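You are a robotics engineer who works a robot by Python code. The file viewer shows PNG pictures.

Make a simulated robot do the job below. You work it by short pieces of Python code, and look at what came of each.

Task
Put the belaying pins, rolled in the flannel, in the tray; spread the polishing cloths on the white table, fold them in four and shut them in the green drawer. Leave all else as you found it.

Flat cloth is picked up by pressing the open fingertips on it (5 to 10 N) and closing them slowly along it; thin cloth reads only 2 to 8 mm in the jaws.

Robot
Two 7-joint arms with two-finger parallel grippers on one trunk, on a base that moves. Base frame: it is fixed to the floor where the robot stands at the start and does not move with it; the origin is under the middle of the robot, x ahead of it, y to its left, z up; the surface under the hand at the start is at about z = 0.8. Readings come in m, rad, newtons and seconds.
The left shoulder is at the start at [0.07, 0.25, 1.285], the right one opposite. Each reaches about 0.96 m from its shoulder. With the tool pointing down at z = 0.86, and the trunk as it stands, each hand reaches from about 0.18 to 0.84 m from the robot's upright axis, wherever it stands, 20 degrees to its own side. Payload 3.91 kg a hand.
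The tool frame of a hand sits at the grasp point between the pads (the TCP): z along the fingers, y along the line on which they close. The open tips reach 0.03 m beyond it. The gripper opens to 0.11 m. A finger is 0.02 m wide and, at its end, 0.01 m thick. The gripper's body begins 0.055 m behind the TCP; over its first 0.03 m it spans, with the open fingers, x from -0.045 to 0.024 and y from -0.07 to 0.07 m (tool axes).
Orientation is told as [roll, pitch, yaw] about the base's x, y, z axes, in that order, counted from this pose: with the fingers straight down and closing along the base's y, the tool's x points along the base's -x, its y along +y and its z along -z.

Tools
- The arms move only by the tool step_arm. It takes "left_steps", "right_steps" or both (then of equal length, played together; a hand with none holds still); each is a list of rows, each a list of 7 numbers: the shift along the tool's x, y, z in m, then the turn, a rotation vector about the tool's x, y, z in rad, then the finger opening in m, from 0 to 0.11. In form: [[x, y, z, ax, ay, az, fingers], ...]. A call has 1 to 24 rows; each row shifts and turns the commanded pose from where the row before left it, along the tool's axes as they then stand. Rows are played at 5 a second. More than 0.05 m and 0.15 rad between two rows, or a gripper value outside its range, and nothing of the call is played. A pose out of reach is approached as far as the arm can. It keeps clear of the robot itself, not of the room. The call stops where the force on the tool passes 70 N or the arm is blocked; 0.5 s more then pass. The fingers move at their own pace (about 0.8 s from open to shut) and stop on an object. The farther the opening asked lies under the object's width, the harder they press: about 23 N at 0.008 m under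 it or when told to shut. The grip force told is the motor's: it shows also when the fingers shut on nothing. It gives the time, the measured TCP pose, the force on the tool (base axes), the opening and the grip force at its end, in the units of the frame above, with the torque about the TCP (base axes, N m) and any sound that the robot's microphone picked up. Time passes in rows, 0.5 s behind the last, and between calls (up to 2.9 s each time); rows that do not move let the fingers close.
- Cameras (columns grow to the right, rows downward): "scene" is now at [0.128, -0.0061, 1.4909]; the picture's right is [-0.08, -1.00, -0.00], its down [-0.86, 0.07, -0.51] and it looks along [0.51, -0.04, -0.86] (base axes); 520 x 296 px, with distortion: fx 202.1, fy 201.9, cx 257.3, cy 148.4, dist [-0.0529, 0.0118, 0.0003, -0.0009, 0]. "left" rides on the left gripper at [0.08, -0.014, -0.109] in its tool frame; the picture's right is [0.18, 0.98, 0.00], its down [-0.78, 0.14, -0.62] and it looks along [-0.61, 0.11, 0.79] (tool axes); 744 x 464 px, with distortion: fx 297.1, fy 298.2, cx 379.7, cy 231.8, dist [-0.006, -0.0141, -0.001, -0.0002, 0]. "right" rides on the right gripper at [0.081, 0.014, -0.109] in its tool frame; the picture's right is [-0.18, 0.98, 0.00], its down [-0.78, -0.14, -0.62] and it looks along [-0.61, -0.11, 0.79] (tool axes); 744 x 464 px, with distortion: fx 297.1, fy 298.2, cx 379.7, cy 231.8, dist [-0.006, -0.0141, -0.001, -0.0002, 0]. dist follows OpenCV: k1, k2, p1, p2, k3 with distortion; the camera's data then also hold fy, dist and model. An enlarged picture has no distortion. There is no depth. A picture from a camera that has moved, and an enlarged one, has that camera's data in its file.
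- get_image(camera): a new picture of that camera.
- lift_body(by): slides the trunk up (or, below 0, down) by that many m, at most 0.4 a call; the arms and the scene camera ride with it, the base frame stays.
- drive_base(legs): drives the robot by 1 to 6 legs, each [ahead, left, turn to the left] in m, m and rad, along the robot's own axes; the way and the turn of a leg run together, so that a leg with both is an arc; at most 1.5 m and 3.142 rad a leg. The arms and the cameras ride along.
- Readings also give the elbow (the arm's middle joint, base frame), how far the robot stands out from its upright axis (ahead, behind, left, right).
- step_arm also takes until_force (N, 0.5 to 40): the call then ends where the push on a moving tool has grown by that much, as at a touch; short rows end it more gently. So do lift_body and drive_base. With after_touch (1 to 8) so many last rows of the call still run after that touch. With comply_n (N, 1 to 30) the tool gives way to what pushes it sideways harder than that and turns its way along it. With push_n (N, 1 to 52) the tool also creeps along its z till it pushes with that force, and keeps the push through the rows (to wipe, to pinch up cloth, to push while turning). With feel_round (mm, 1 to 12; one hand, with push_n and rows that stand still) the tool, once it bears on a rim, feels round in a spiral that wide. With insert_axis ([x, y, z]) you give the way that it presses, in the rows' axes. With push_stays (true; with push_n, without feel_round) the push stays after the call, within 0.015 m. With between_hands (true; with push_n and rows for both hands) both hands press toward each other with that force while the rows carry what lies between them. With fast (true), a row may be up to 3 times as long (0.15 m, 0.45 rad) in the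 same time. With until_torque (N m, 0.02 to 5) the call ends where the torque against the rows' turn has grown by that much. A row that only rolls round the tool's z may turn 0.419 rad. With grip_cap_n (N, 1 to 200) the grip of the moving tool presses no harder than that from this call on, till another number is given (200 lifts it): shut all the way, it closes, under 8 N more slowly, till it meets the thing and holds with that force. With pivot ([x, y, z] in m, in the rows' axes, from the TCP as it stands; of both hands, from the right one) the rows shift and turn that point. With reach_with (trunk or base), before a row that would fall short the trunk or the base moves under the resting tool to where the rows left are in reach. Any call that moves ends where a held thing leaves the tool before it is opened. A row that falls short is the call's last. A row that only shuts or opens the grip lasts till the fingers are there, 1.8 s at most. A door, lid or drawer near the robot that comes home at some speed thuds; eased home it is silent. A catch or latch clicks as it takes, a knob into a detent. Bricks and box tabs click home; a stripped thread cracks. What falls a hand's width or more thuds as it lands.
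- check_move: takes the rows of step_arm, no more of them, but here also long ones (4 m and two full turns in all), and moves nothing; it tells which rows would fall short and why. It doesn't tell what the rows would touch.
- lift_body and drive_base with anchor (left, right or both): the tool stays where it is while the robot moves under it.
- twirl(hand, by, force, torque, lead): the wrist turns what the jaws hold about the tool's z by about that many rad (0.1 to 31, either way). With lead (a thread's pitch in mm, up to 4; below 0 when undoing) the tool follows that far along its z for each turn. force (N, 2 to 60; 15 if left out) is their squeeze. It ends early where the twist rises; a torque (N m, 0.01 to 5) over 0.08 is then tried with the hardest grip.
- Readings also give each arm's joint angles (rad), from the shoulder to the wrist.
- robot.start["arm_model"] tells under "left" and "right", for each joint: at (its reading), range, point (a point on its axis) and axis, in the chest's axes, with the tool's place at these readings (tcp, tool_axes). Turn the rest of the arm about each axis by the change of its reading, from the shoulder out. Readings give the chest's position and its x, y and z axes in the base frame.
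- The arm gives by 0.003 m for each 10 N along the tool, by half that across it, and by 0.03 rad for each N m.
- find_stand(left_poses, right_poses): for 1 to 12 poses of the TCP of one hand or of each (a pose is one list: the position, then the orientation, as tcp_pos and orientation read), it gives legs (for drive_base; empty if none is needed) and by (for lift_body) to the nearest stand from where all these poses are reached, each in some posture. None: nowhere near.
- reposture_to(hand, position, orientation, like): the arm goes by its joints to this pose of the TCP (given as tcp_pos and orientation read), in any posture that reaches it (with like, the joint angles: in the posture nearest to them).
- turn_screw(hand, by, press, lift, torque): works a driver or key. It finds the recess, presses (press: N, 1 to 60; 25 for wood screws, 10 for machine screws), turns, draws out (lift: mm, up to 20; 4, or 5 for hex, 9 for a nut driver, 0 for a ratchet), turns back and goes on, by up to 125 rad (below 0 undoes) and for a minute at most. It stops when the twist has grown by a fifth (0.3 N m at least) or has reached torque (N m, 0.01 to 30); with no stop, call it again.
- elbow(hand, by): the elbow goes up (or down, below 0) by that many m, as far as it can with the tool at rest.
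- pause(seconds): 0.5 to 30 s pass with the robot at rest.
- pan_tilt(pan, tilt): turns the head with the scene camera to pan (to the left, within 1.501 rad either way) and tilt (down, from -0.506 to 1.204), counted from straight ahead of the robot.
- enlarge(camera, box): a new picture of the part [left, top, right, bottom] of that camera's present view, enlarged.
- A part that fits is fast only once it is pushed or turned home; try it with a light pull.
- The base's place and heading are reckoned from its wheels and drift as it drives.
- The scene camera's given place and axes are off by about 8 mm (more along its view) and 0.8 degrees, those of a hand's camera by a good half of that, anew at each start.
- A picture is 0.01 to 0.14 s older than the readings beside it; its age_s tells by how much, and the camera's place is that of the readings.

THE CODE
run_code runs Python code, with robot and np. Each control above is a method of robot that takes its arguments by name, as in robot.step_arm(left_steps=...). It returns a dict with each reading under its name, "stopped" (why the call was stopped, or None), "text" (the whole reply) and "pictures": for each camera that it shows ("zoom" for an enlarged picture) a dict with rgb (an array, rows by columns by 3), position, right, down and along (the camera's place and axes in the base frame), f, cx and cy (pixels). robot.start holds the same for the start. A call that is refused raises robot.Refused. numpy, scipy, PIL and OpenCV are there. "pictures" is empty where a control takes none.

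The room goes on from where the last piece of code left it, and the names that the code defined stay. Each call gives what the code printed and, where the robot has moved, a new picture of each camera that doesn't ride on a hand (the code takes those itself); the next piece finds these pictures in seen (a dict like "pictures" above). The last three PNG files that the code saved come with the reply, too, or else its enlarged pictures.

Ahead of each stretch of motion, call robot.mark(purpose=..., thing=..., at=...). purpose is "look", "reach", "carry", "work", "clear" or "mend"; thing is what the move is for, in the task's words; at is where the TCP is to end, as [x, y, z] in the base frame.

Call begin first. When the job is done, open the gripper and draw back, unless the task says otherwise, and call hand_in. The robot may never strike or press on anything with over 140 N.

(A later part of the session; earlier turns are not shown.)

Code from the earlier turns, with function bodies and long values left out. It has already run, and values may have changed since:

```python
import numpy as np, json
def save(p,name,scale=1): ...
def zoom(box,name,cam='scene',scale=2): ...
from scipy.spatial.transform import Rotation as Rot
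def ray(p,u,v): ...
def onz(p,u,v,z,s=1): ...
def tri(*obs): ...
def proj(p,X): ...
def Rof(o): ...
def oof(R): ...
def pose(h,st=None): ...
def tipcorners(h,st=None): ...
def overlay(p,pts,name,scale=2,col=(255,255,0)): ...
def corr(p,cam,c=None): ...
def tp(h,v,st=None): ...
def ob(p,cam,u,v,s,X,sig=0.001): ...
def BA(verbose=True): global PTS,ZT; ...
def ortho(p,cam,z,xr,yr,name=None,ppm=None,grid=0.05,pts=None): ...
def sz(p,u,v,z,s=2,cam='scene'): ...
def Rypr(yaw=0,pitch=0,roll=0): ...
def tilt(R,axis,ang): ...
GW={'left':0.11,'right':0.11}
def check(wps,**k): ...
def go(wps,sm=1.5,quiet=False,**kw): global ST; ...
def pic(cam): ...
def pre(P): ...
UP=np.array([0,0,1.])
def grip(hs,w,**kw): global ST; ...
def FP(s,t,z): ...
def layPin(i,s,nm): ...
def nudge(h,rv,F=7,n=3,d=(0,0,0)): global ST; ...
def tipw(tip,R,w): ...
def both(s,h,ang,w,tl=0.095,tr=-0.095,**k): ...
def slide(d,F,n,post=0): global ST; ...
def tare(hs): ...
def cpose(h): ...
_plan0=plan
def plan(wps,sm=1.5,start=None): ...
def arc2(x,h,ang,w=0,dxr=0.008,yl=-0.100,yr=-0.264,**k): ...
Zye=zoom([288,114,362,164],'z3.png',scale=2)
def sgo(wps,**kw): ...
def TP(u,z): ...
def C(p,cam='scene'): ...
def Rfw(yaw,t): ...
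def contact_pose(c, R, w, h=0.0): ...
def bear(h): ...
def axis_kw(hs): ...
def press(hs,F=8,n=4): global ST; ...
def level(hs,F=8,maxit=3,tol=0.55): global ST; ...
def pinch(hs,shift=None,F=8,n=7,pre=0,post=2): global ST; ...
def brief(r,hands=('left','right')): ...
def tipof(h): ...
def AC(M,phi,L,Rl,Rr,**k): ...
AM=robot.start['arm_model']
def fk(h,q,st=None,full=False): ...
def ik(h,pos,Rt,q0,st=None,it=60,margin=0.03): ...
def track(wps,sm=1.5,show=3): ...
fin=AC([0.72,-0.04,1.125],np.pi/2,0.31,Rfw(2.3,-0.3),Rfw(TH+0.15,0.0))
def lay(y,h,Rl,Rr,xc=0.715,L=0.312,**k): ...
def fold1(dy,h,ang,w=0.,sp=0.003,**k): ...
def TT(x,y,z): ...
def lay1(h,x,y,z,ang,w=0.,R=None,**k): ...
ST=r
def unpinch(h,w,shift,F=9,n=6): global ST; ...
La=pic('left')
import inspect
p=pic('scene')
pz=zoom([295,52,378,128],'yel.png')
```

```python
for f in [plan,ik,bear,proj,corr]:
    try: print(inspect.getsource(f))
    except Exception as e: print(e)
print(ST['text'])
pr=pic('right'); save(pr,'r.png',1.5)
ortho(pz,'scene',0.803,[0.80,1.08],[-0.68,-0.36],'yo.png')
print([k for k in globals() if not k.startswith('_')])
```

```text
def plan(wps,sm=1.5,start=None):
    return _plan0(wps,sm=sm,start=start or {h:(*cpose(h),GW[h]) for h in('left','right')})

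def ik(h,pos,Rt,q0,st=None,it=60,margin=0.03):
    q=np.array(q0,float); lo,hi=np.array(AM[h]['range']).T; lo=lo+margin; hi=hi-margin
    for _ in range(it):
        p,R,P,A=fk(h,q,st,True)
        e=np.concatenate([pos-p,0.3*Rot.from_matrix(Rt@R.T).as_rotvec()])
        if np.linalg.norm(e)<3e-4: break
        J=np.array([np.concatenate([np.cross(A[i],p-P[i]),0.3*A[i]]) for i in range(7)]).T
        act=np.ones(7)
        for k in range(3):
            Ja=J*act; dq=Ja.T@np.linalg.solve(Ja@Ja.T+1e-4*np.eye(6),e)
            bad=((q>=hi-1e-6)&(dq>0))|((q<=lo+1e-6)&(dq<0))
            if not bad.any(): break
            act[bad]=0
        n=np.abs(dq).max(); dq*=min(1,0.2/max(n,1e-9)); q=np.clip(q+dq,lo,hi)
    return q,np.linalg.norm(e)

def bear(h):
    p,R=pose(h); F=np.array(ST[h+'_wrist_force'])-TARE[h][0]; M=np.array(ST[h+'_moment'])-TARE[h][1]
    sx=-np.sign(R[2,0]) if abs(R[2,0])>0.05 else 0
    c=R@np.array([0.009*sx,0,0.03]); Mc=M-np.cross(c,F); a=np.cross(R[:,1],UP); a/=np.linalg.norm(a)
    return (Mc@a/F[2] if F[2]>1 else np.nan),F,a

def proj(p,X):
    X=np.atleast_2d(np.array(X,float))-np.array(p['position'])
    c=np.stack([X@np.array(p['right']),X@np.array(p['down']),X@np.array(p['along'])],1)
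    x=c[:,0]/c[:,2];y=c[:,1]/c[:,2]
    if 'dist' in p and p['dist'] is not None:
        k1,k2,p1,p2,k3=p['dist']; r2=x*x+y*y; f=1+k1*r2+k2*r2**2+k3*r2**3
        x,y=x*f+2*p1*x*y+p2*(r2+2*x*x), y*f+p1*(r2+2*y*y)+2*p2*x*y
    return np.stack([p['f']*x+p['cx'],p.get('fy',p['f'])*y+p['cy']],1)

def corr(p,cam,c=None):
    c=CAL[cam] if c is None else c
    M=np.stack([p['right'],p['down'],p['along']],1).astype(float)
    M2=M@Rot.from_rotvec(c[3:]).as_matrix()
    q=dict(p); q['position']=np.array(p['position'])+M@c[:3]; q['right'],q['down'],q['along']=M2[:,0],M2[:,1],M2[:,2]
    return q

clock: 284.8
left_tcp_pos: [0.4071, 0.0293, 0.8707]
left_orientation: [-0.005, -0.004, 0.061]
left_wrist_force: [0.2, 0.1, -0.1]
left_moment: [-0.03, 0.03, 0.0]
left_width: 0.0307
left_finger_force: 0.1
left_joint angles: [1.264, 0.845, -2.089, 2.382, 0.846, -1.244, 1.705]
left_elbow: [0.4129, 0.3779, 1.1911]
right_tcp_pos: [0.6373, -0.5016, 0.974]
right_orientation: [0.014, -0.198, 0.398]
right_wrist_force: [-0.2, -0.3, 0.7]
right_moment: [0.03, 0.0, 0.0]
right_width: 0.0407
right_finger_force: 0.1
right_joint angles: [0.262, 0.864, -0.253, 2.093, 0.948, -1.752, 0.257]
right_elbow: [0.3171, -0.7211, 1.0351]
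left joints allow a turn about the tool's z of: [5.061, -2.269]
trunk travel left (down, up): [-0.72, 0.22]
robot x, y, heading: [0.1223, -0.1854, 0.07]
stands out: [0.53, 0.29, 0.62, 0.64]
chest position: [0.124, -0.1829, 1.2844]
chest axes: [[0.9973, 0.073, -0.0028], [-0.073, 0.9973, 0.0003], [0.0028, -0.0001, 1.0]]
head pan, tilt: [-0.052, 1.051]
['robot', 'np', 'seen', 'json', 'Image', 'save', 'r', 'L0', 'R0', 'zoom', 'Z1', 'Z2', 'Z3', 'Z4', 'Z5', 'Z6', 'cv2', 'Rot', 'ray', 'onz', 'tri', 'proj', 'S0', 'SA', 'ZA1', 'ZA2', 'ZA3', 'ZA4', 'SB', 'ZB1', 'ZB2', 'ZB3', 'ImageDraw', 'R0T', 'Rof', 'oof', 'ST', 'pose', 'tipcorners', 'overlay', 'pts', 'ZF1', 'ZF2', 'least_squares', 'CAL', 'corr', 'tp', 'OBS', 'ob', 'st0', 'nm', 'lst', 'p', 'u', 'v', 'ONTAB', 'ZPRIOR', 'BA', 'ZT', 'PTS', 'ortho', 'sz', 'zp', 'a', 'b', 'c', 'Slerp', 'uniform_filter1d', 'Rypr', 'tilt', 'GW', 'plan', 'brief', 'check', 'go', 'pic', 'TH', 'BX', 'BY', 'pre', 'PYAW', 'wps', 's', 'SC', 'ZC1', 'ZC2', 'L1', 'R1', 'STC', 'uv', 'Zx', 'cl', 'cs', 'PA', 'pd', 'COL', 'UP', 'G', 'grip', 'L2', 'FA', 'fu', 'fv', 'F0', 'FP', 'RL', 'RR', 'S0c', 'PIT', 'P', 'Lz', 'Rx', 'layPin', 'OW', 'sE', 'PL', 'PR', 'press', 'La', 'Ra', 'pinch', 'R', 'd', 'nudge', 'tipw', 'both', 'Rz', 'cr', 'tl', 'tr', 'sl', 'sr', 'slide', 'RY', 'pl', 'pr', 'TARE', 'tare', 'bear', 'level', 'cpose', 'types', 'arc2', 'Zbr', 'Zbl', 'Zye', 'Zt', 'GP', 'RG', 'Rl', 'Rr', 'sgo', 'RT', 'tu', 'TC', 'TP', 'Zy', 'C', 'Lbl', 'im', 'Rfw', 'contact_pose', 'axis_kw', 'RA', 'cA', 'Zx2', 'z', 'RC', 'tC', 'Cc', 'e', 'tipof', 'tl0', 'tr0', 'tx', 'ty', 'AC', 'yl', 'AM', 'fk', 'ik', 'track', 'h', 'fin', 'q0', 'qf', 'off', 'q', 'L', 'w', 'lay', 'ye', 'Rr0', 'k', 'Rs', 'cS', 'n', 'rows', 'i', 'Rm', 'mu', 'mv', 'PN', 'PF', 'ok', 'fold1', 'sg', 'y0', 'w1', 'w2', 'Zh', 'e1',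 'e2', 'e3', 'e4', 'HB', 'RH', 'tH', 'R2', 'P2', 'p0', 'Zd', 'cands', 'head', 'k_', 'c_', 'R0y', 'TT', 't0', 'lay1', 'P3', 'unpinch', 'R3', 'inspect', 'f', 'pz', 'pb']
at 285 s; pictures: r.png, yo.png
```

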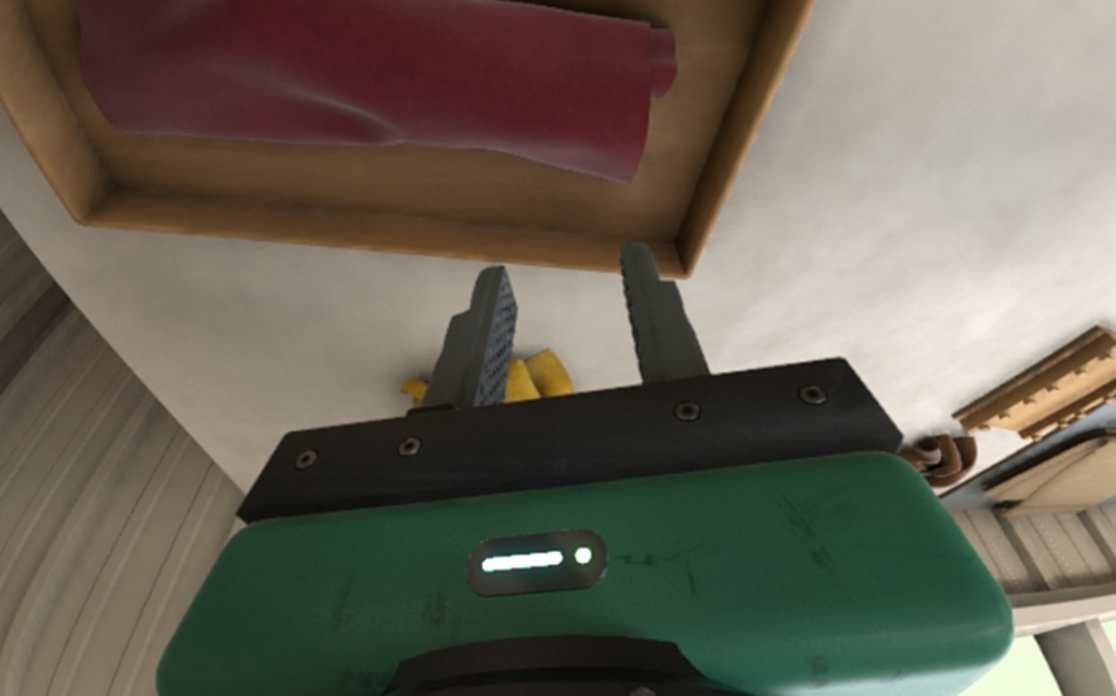

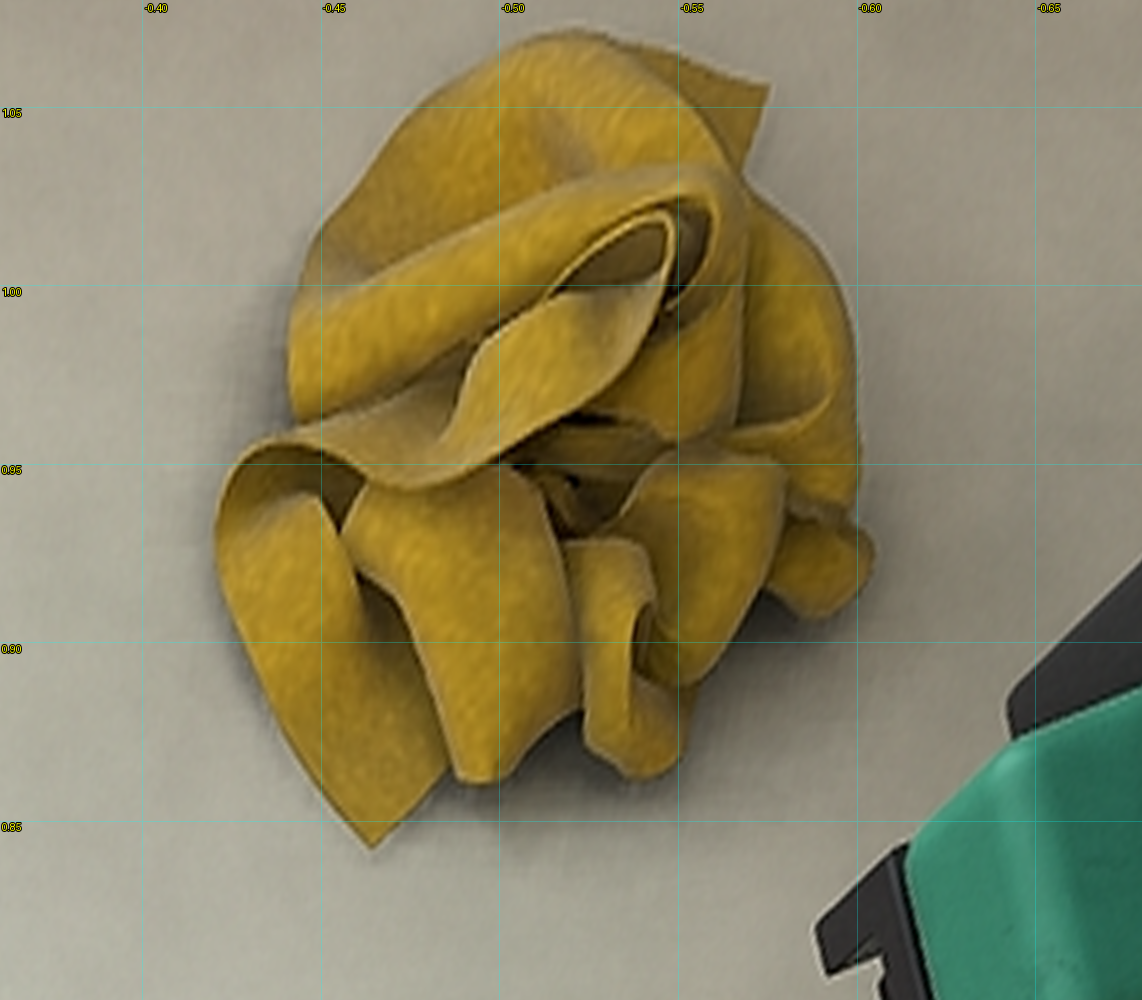

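```python
print(np.array(AM['right']['range']).round(2).tolist()); print(np.array(AM['left']['range']).round(2).tolist())
for nm in ['RA','cA','RC','tC','Cc','tl0','tr0','AC','yl','Rr0','L','PN','PF','P2','P3']:
    v=globals()[nm]
    try:
        v=np.array(v); print(nm, oof(v).round(2) if v.shape==(3,3) else v.round(3))
    except Exception as e: print(nm,e)
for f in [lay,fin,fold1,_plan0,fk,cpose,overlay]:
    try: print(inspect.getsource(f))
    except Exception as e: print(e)
```

```text
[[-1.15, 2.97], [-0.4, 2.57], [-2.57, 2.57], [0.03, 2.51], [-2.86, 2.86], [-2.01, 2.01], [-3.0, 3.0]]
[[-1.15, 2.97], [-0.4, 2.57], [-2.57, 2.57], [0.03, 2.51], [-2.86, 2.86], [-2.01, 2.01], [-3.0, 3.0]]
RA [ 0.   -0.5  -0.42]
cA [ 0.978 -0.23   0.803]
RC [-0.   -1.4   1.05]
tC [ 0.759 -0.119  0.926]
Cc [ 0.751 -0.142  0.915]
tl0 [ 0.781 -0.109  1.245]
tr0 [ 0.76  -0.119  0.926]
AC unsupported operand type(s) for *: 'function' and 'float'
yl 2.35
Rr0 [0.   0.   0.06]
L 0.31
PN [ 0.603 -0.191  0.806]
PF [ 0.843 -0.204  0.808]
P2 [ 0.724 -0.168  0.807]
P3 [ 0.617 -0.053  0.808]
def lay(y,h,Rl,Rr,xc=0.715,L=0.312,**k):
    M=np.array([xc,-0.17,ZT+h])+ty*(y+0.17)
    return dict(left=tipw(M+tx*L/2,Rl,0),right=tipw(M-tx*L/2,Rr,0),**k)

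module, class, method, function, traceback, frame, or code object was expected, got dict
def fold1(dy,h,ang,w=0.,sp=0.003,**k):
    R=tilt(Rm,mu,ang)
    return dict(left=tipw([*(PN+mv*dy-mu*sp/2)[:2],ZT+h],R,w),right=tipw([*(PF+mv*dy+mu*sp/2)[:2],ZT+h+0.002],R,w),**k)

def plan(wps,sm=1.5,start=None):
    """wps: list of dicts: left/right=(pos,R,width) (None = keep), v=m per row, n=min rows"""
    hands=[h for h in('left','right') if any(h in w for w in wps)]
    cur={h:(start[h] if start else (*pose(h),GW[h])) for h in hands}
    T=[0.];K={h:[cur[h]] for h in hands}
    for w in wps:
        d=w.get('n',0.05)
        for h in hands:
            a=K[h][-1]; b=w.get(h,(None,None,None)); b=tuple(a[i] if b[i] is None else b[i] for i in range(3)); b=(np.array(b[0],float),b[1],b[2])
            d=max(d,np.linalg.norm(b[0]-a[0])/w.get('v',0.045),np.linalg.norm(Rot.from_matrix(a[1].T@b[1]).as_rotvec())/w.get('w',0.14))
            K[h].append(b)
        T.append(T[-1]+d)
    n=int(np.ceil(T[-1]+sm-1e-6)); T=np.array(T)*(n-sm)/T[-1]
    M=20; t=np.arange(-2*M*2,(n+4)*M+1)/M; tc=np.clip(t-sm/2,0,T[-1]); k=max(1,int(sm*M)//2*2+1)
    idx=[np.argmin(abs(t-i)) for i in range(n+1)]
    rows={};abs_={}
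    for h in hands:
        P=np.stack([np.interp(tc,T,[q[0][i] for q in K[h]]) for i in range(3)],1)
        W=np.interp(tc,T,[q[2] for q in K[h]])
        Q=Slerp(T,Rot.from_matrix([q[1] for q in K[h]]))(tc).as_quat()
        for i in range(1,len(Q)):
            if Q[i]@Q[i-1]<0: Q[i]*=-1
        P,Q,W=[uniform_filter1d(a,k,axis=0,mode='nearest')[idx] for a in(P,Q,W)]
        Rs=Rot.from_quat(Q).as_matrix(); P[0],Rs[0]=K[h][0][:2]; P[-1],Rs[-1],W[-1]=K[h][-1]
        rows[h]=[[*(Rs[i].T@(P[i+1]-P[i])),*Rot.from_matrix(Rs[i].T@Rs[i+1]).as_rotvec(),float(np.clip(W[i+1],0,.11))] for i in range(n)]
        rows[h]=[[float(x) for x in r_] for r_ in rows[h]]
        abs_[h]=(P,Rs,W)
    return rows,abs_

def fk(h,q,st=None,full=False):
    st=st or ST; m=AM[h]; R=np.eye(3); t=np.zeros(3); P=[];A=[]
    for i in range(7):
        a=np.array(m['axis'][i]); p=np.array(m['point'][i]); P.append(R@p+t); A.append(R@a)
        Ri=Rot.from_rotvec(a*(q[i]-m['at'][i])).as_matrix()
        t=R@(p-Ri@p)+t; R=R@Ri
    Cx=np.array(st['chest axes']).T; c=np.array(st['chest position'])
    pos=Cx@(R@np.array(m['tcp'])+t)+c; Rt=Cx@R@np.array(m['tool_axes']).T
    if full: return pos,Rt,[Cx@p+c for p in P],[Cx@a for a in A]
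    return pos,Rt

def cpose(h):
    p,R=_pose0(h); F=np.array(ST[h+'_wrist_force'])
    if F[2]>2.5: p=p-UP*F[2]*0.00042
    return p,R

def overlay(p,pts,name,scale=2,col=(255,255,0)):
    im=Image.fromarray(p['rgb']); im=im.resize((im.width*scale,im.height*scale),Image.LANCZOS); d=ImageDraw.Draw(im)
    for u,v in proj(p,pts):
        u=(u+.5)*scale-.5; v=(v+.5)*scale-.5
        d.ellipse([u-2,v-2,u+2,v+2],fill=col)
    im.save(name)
at 285 s; pictures: none, as the robot has not moved
```

```python
K0=np.array([0.843,-0.464,0.802]); eu=np.array([0.8,0.6,0]); ei=np.array([0.6,-0.8,0])
cY=K0+0.03*eu+0.010*ei
yawY=np.arctan2(ei[1],ei[0]); print(cY,yawY)
for t in [0,0.2]:
    RYp=Rfw(yawY,t)
    wps=[dict(right=contact_pose(cY,RYp,0.04,0.07)),dict(right=contact_pose(cY,RYp,0.04,0.0))]
    check(wps); track(wps,show=6)
RYp=Rfw(yawY,0.0)
wps=[dict(right=contact_pose(cY,RYp,0.04,0.07),w=0.15),dict(right=contact_pose(cY,RYp,0.04,0.0)),dict(right=tipw([0.80,-0.38,1.10],Rypr(-1.5),0)),dict(right=tipw([0.74,-0.27,1.24],Rypr(-2.1),0))]
track(wps,show=3)
rows,_=plan(wps); print(len(rows['right']))
def longcheck(h,poses,start=None):
    p,R=start or pose(h); rows=[]
    for (p2,R2,w) in poses:
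        rows.append([*map(float,R.T@(p2-p)),*map(float,Rot.from_matrix(R.T@R2).as_rotvec()),float(w)]); p,R=p2,R2
    return robot.check_move(**{h+'_steps':rows})['text']
print(longcheck('right',[w['right'] for w in wps]))
```

```text
[ 0.873 -0.454  0.802] -0.9272952180016123
rows 13
every row is in reach
r 6 [ 0.56  0.55 -0.37  1.61  0.68 -1.85  0.74] 0.0
r 12 [ 0.81  0.29 -0.38  0.9   0.47 -1.63  1.11] 0.0
r 13 [ 0.81  0.28 -0.38  0.87  0.46 -1.6   1.1 ] 0.0
rows 13
every row is in reach
r 6 [ 0.53  0.56 -0.39  1.67  0.59 -1.81  0.75] 0.0
r 12 [ 0.75  0.29 -0.42  1.02  0.3  -1.59  1.18] 0.0
r 13 [ 0.75  0.28 -0.42  0.99  0.3  -1.56  1.17] 0.0003
r 3 [ 0.42  0.71 -0.34  1.89  0.82 -1.82  0.48] 0.0
r 6 [ 0.58  0.53 -0.38  1.57  0.66 -1.85  0.77] 0.0
r 9 [ 0.76  0.36 -0.37  1.17  0.52 -1.8   1.04] 0.0
r 12 [ 0.8   0.29 -0.37  0.95  0.46 -1.66  1.16] 0.0001
r 15 [ 0.81  0.3  -0.34  1.28  0.49 -1.98  1.51] 0.0
r 18 [ 1.13  0.56 -0.83  1.46  1.11 -1.98  2.16] 0.0
r 21 [ 1.43  0.56 -1.08  1.54  1.43 -1.98  2.78] 0.0
r 22 [ 1.52  0.53 -1.14  1.53  1.51 -1.98  2.97] 0.0048
r 24 [ 2.35  0.37 -2.28  1.54  2.32 -1.32  2.97] 0.0
24
every row is in reach
at 285 s; pictures: scene
```

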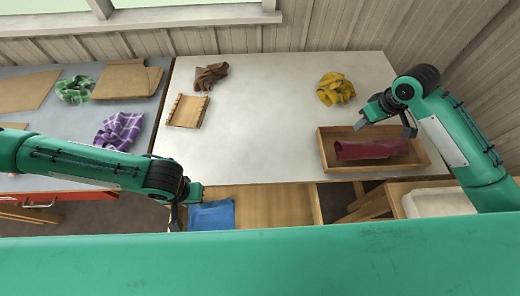

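```python
robot.mark(purpose='reach',thing='yellow polishing cloth',at=[0.873,-0.454,0.832])
sgo([dict(right=contact_pose(cY+np.array([-0.006,0.003,0]),RYp,0.04,0.065))])
pr=pic('right'); save(pr,'r.png',1.5)
pzr=zoom([230,60,530,300],'rz.png',cam='right',scale=1.5)
ortho(pr,'right',0.803,[0.80,0.98],[-0.56,-0.36],'yo.png',grid=0.02,pts=[cY,cY+0.025*eu,cY-0.025*eu])
```

```text
rows 12
R [ 0.8668 -0.4499  0.897 ] o [ 0.     0.    -0.927] F [0.1, -0.4, -0.1] w 0.0407 g 0.1
at 288 s; pictures: scene, r.png, rz.png, yo.png
```

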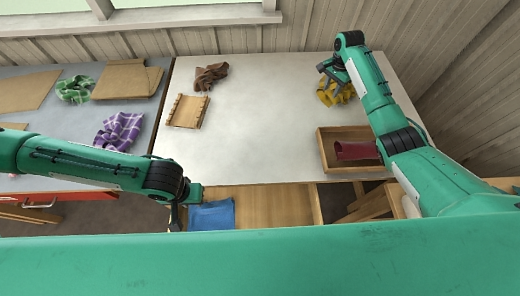

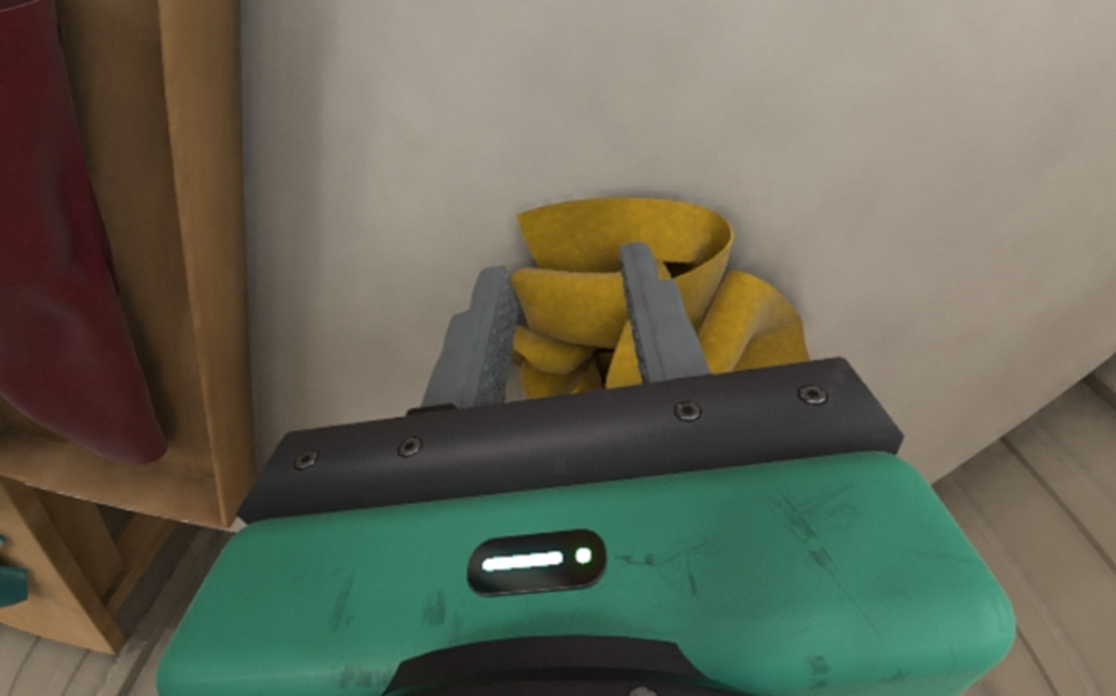

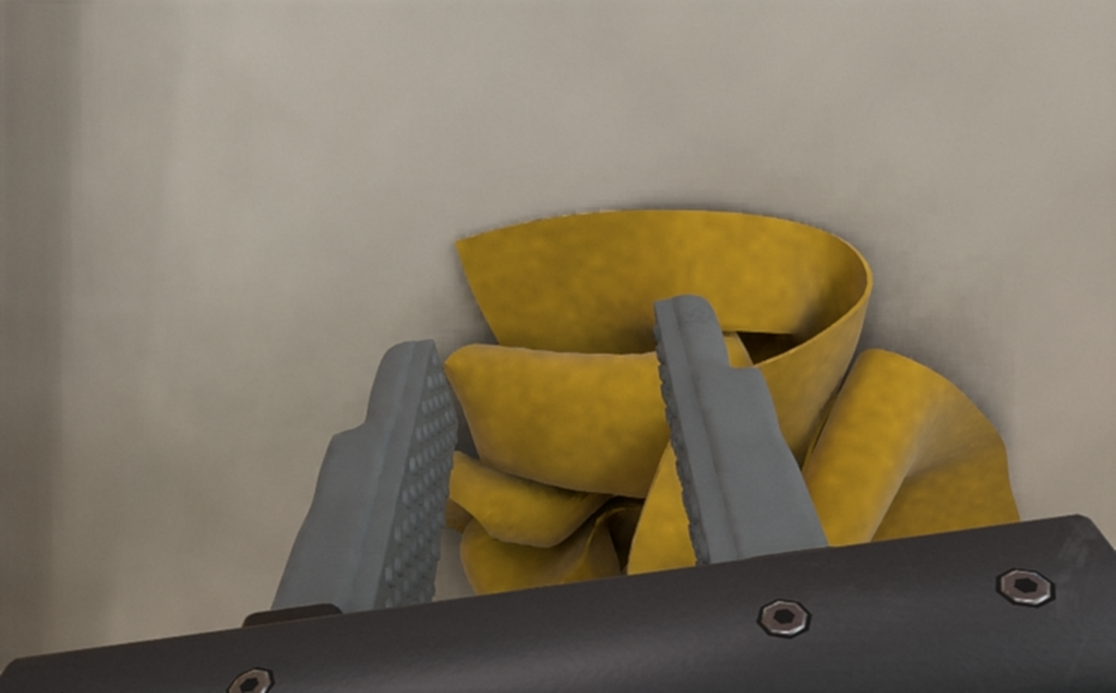

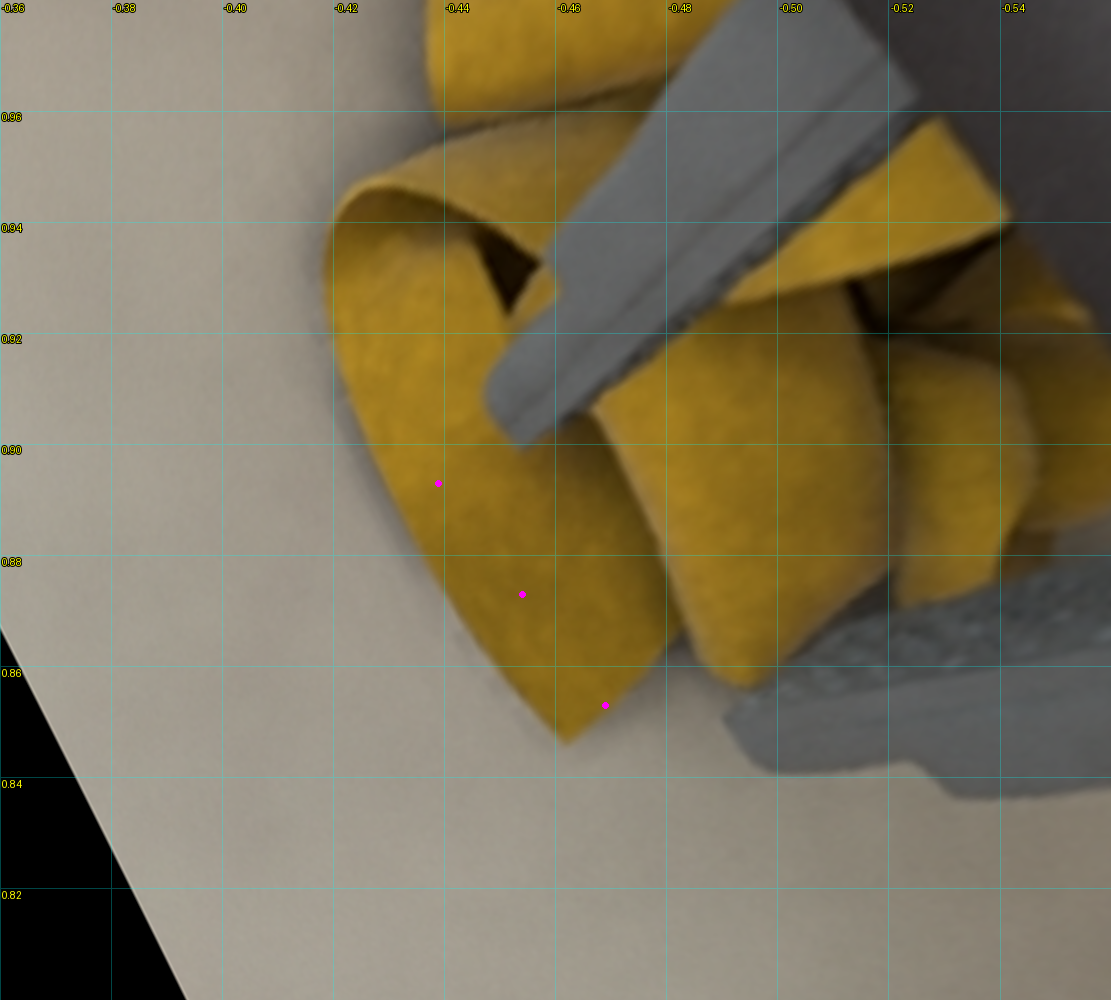

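```python
K0=np.array([0.8455,-0.4625,0.802]); cY=K0+0.033*eu+0.009*ei
sgo([dict(right=contact_pose(cY,RYp,0.04,0.008),v=0.025)])
tare(['right']); press('right',8,4); ok=level(['right'],8); print(ok)
pr=pic('right'); save(pr,'r.png',1.5)
if ok:
    robot.mark(purpose='work',thing='yellow polishing cloth',at=[float(x) for x in pose('right')[0]])
    pinch('right',F=8)
    pzr=zoom([230,60,530,300],'rz.png',cam='right',scale=1.5)
```

```text
rows 4
R [ 0.8781 -0.4501  0.8398] o [ 0.     0.002 -0.925] F [-0.1, 0.1, 0.2] w 0.0407 g 0.1
R [ 0.8784 -0.4503  0.8323] o [ 0.007 -0.003 -0.925] F [-0.2, 0.0, 8.0] w 0.0403 g 0.0
right bear 0.27 [-0.1 -0.1  7.8]
True
R [ 0.8782 -0.4502  0.8323] o [ 0.005 -0.004 -0.923] F [-0.5, -1.4, 7.9] w 0.0025 g 22.7
at 294 s; pictures: scene, r.png, rz.png
```

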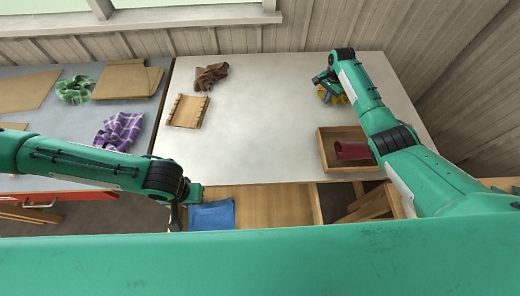

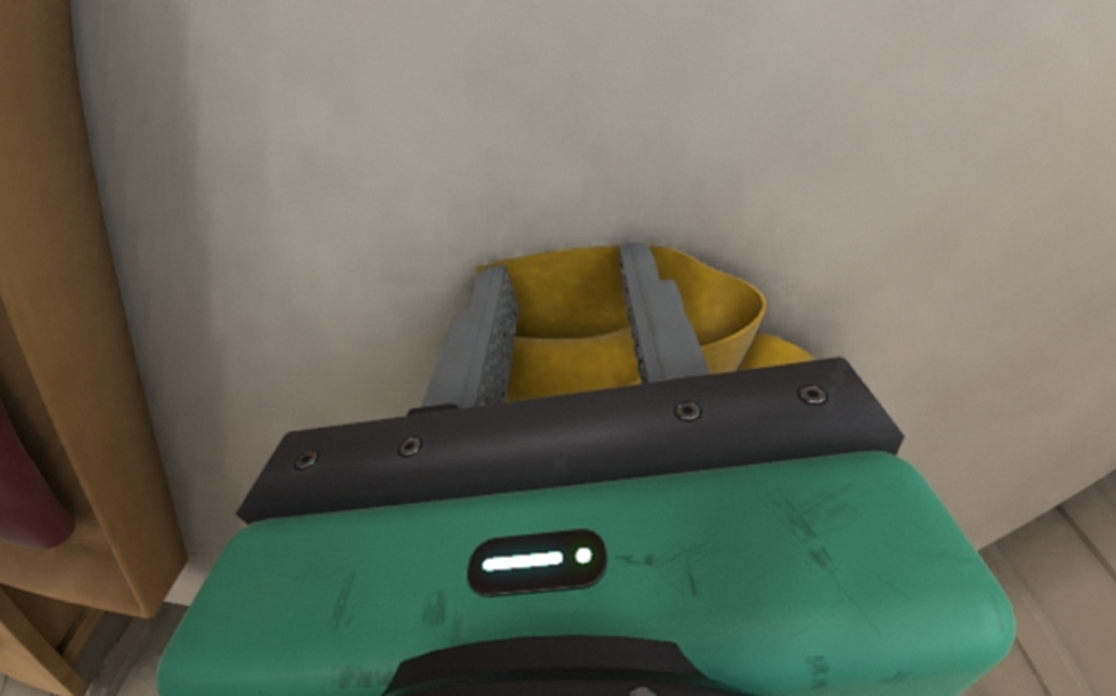

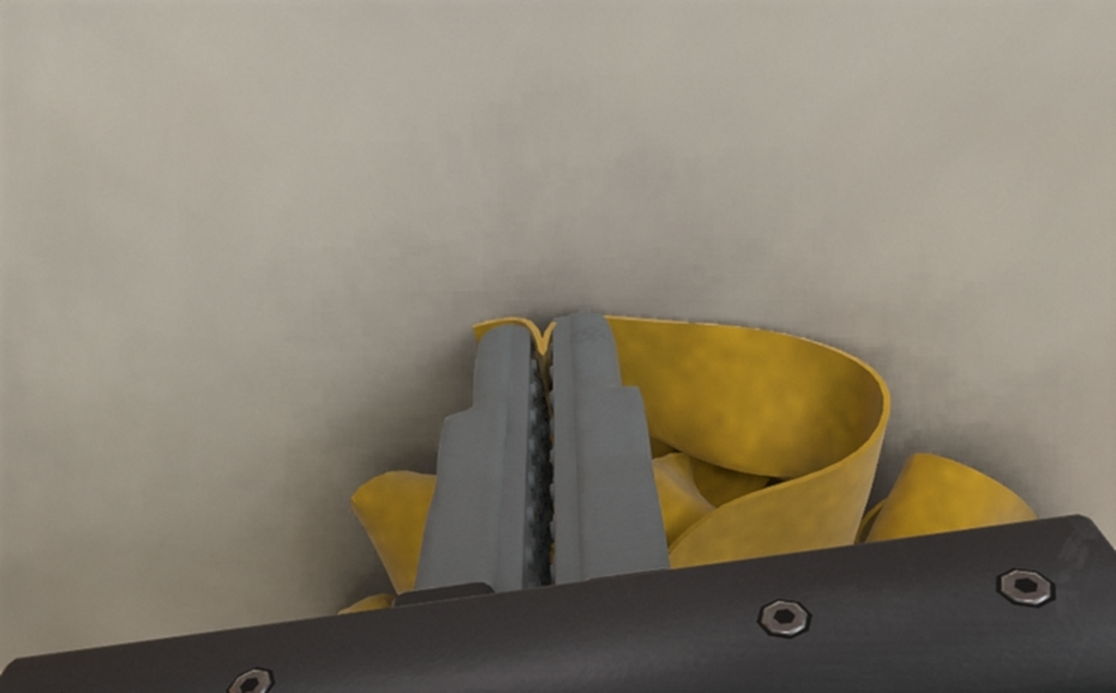

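```python
t0=tipof('right')
RHold=tilt(Rypr(-1.15),[0,1,0],-0.25)
RV=Rfw(-0.95,1.05)
tl_=tipof('left')
wps=[dict(right=tipw(t0+[0,0,0.03],RYp,0),left=tipw(tl_+[0.02,0,0.02],pose('left')[1],0.034),v=0.02),
     dict(right=tipw([0.88,-0.42,1.02],tilt(Rypr(-1.0),[0,1,0],-0.12),0),left=tipw([0.56,0.04,0.93],Rfw(-0.35,0.45),0.034)),
     dict(right=tipw([0.85,-0.33,1.19],tilt(Rypr(-1.1),[0,1,0],-0.22),0),left=tipw([0.64,0.02,0.98],Rfw(-0.75,0.85),0.034)),
     dict(right=tipw([0.82,-0.23,1.25],RHold,0),left=tipw([0.68,-0.02,1.0],RV,0.034),v=0.035)]
track(wps,show=4); check(wps)
```

```text
l 4 [ 1.39  0.88 -2.05  2.37  0.86 -1.21  1.52] 0.0
l 8 [ 1.51  1.   -2.04  2.33  0.66 -0.93  1.15] 0.0
l 12 [ 1.55  1.06 -2.05  2.18  0.59 -0.42  0.85] 0.0
l 16 [ 1.55  0.98 -2.05  2.04  0.58 -0.11  0.77] 0.0001
r 4 [ 0.85  0.31 -0.4   1.06  0.51 -1.76  1.2 ] 0.0
r 8 [ 1.    0.36 -0.48  1.31  0.64 -1.97  1.45] 0.0
r 12 [ 1.36  0.43 -0.87  1.41  1.05 -1.98  1.9 ] 0.0
r 16 [ 1.52  0.31 -1.    1.39  1.16 -1.98  2.13] 0.0001
rows 16
every row is in reach
at 294 s; pictures: scene
```

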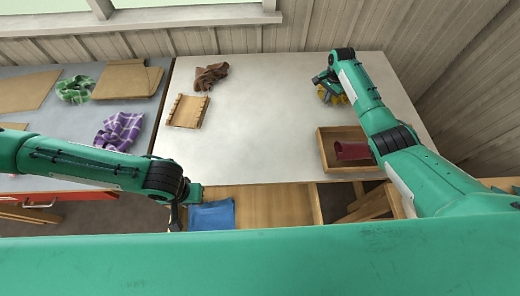

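```python
RV=Rfw(-0.95,0.75)
wps=[dict(right=tipw(t0+[0,0,0.03],RYp,0),left=tipw(tl_+[0.02,0,0.02],pose('left')[1],0.034),v=0.02),
     dict(right=tipw([0.88,-0.42,1.02],tilt(Rypr(-1.0),[0,1,0],-0.12),0),left=tipw([0.56,0.04,0.93],Rfw(-0.35,0.3),0.034),v=0.04),
     dict(right=tipw([0.85,-0.33,1.19],tilt(Rypr(-1.1),[0,1,0],-0.25),0),left=tipw([0.64,0.02,0.98],Rfw(-0.75,0.6),0.034),v=0.04),
     dict(right=tipw([0.82,-0.23,1.25],tilt(Rypr(-1.15),[0,1,0],-0.3),0),left=tipw([0.68,-0.03,1.01],RV,0.034),v=0.03)]
robot.mark(purpose='work',thing='yellow polishing cloth',at=[0.81,-0.23,1.28])
sgo(wps)
print(ST['left_joint angles'],ST['right_joint angles'])
p=pic('scene'); save(p,'scene.png',2)
pl=pic('left'); save(pl,'l.png',1.5)
pr=pic('right'); save(pr,'r.png',1.5)
```

```text
rows 17
L [ 0.6686 -0.0132  1.0317] o [ 0.001 -0.749 -0.948] F [-0.2, -0.5, 0.2] w 0.0336 g 0.1
R [ 0.8143 -0.2294  1.2779] o [ 0.269 -0.122 -1.171] F [0.2, 0.0, 0.1] w 0.0025 g 22.9
[1.669, 0.895, -2.011, 2.063, 1.216, -0.49, 0.318] [1.566, 0.351, -1.08, 1.438, 1.206, -1.916, 2.178]
at 300 s; pictures: scene, scene.png, l.png, r.png
```

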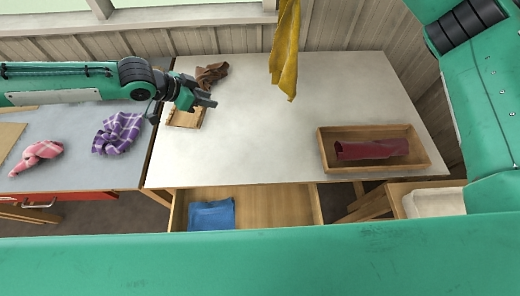

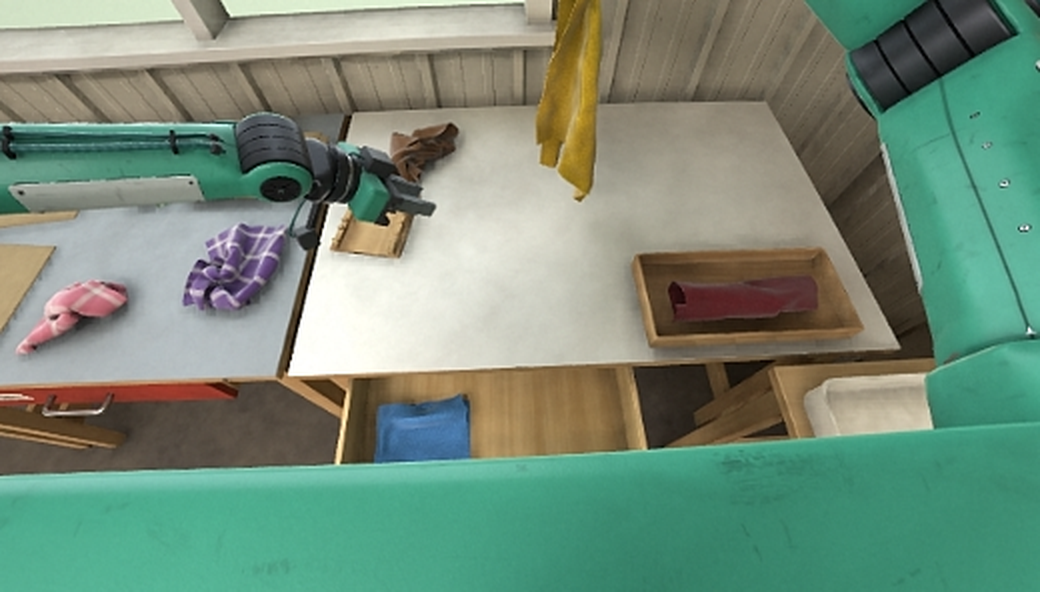

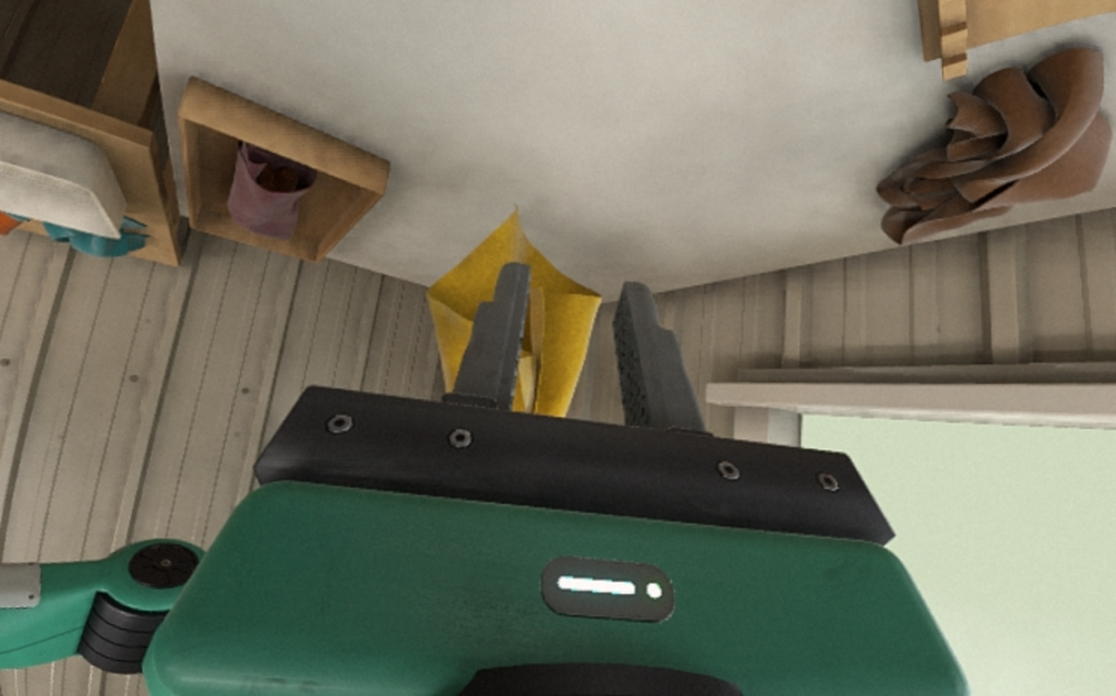

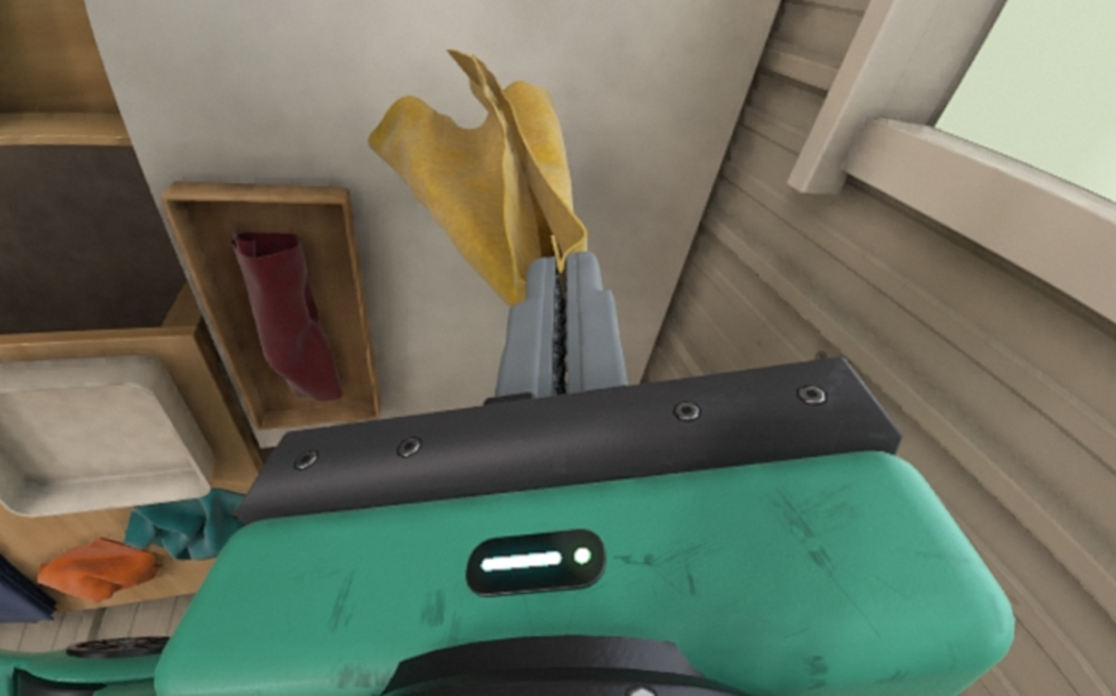

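```python
Zs=zoom([225,30,350,105],'zs.png')
Zl=zoom([240,120,470,290],'zl.png',cam='left',scale=1.5)
Zr=zoom([210,20,470,210],'zr.png',cam='right',scale=1.5)
print(Zs['rgb'].shape,Zl['rgb'].shape)
```

```text
(295, 520, 3) (462, 744, 3)
at 304 s; pictures: zs.png, zl.png, zr.png
```

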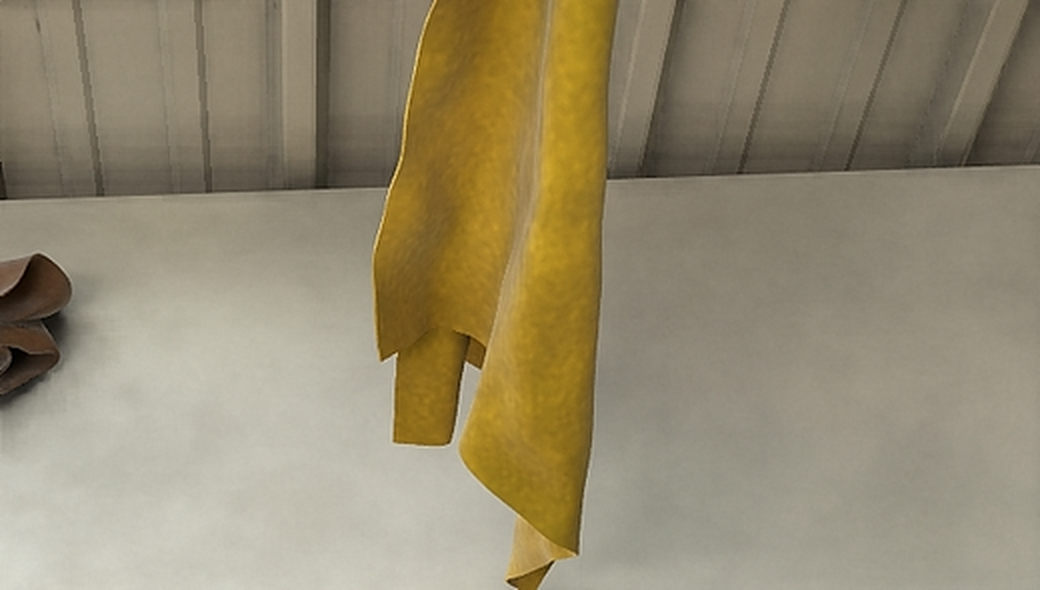

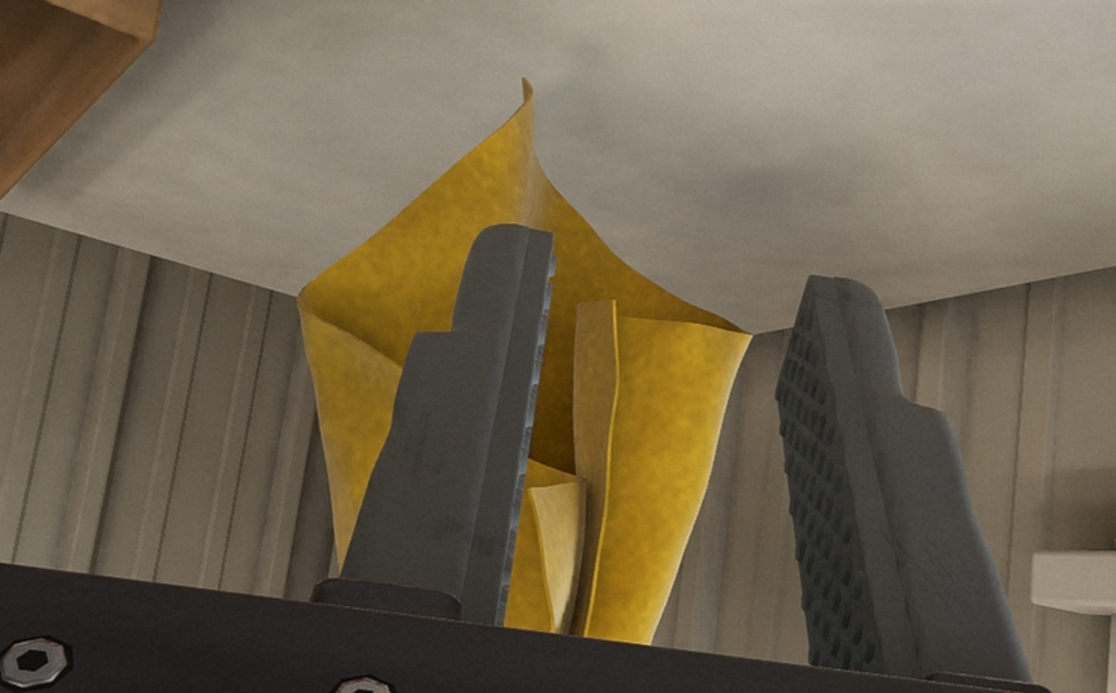

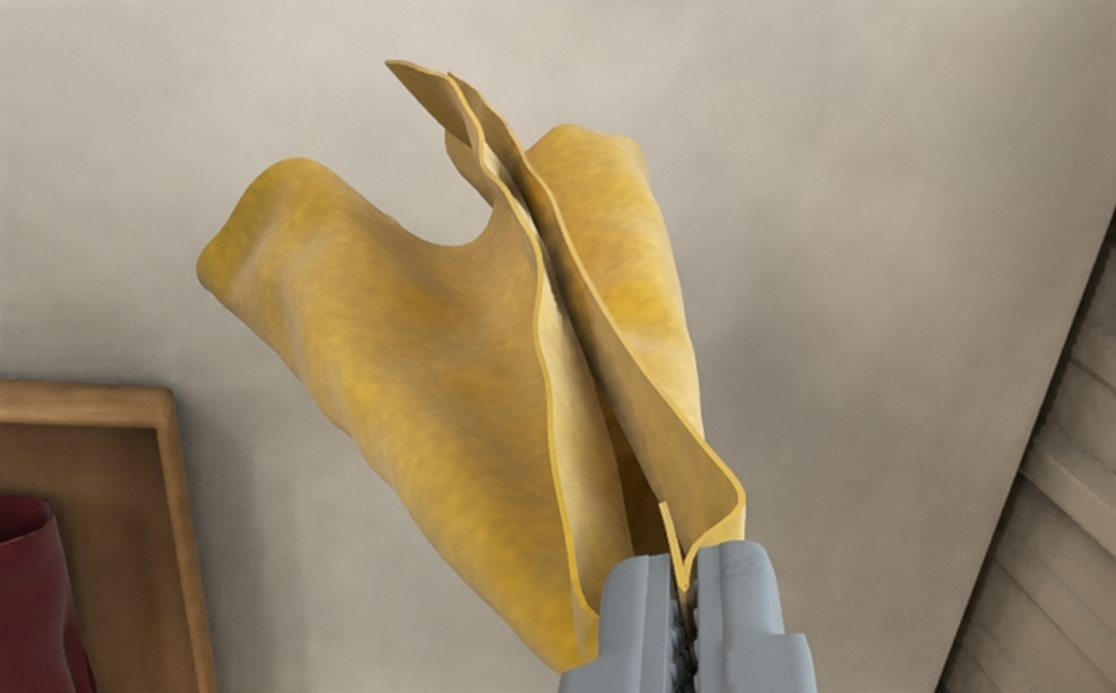

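```python
cS,cL,cR=C(Zs),C(Zl,'left'),C(Zr,'right')
A1=tri((cS,394,442,2),(cL,613,301,1.5),(cR,450,73,1.5)); print('long corner',A1)
print(tri((cS,394,442,2),(cL,613,301,1.5)))
A2=tri((cS,381,361,2),(cL,529,488,1.5),(cR,386,62,1.5)); print('short corner',A2)
print('flap back',tri((cS,450,444,2),(cL,580,303,1.5)))
print('flap back short',tri((cS,452,331,2),(cL,584,479,1.5)))
print('bottom',tri((cS,535,600,2),(cL,524,78,1.5)))
print('tip',tipof('right'))
print(np.linalg.norm(A1[0]-tipof('right')),np.linalg.norm(A2[0]-tipof('right')))
for c_ in (cS,cL): 
    for dz in (0,0.02,0.04): print((proj(c_,A1[0]+UP*dz)*(2 if c_ is cS else 1.5)).round(0))
```

```text
long corner (array([ 0.8193, -0.2111,  0.9421]), [0.0009, 0.0015, 0.0008])
(array([ 0.8188, -0.2113,  0.9423]), [0.0012, 0.0012])
short corner (array([ 0.7923, -0.2025,  1.012 ]), [0.0023, 0.0035, 0.0014])
flap back (array([ 0.8254, -0.2386,  0.9365]), [0.0002, 0.0002])
flap back short (array([ 0.8338, -0.2343,  0.9975]), [0.0008, 0.0008])
bottom (array([ 0.8206, -0.293 ,  0.8344]), [0.0028, 0.0028])
tip [ 0.823  -0.2295  1.2492]
0.3076659260370838 0.24071058840345938
[[394. 443.]]
[[396. 411.]]
[[398. 377.]]
[[616. 303.]]
[[608. 361.]]
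[[600. 420.]]
at 304 s; pictures: none, as the robot has not moved
```

```python
Cc=A1[0].copy(); yawC=-1.30; dC=np.array([np.cos(yawC),np.sin(yawC),0])
RC=Rfw(yawC,1.1)
tC=Cc+dC*0.02+UP*0.014
wps=[dict(left=tipw(tC-RC[:,2]*0.055,RC,0.034),v=0.035),dict(left=tipw(tC,RC,0.034),v=0.02)]
track(wps,show=1); check(wps)
```

```text
l 1 [ 1.66  0.86 -2.01  2.02  1.26 -0.45  0.27] 0.0
l 2 [ 1.64  0.8  -2.02  1.94  1.36 -0.37  0.15] 0.0001
l 3 [ 1.62  0.73 -2.02  1.85  1.56 -0.29 -0.07] 0.0003
l 4 [ 1.52  0.69 -1.92  1.75  1.79 -0.3  -0.37] 0.0
l 5 [ 1.39  0.64 -1.77  1.64  1.94 -0.36 -0.62] 0.0
l 6 [ 1.28  0.57 -1.63  1.52  2.05 -0.44 -0.83] 0.0001
l 7 [ 1.2   0.49 -1.52  1.4   2.13 -0.51 -1.  ] 0.0
l 8 [ 1.17  0.44 -1.49  1.33  2.15 -0.54 -1.06] 0.0
l 9 [ 1.17  0.4  -1.49  1.29  2.14 -0.53 -1.07] 0.0
l 10 [ 1.16  0.36 -1.49  1.25  2.14 -0.53 -1.08] 0.0
l 11 [ 1.15  0.34 -1.49  1.24  2.14 -0.52 -1.08] 0.0001
rows 11
every row is in reach
at 304 s; pictures: scene
```

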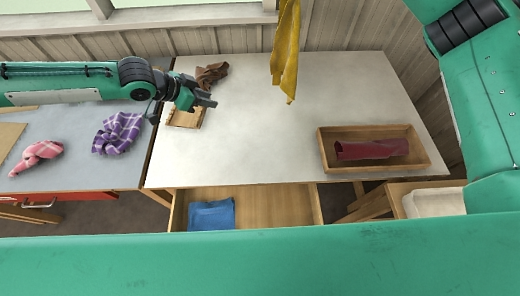

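```python
robot.mark(purpose='reach',thing='yellow polishing cloth',at=[float(x) for x in tipw(tC,RC,0)[0]])
sgo([dict(left=tipw(tC-RC[:,2]*0.055,RC,0.034),v=0.035,w=0.1)])
Zl=zoom([240,100,520,290],'zl.png',cam='left',scale=1.5)
Zs=zoom([225,30,350,105],'zs.png')
overlay(C(Zl,'left'),[Cc,tC,tC+RC[:,1]*0.017,tC-RC[:,1]*0.017],'zl2.png',scale=1,col=(255,0,255))
print(ST['left_joint angles'])
```

```text
rows 8
L [ 0.8037 -0.158   0.9926] o [-0.012 -1.096 -1.29 ] F [-0.2, -0.3, -0.4] w 0.0336 g 0.1
[1.176, 0.478, -1.48, 1.379, 2.129, -0.541, -1.03]
at 306 s; pictures: scene, zl.png, zs.png, zl2.png
```

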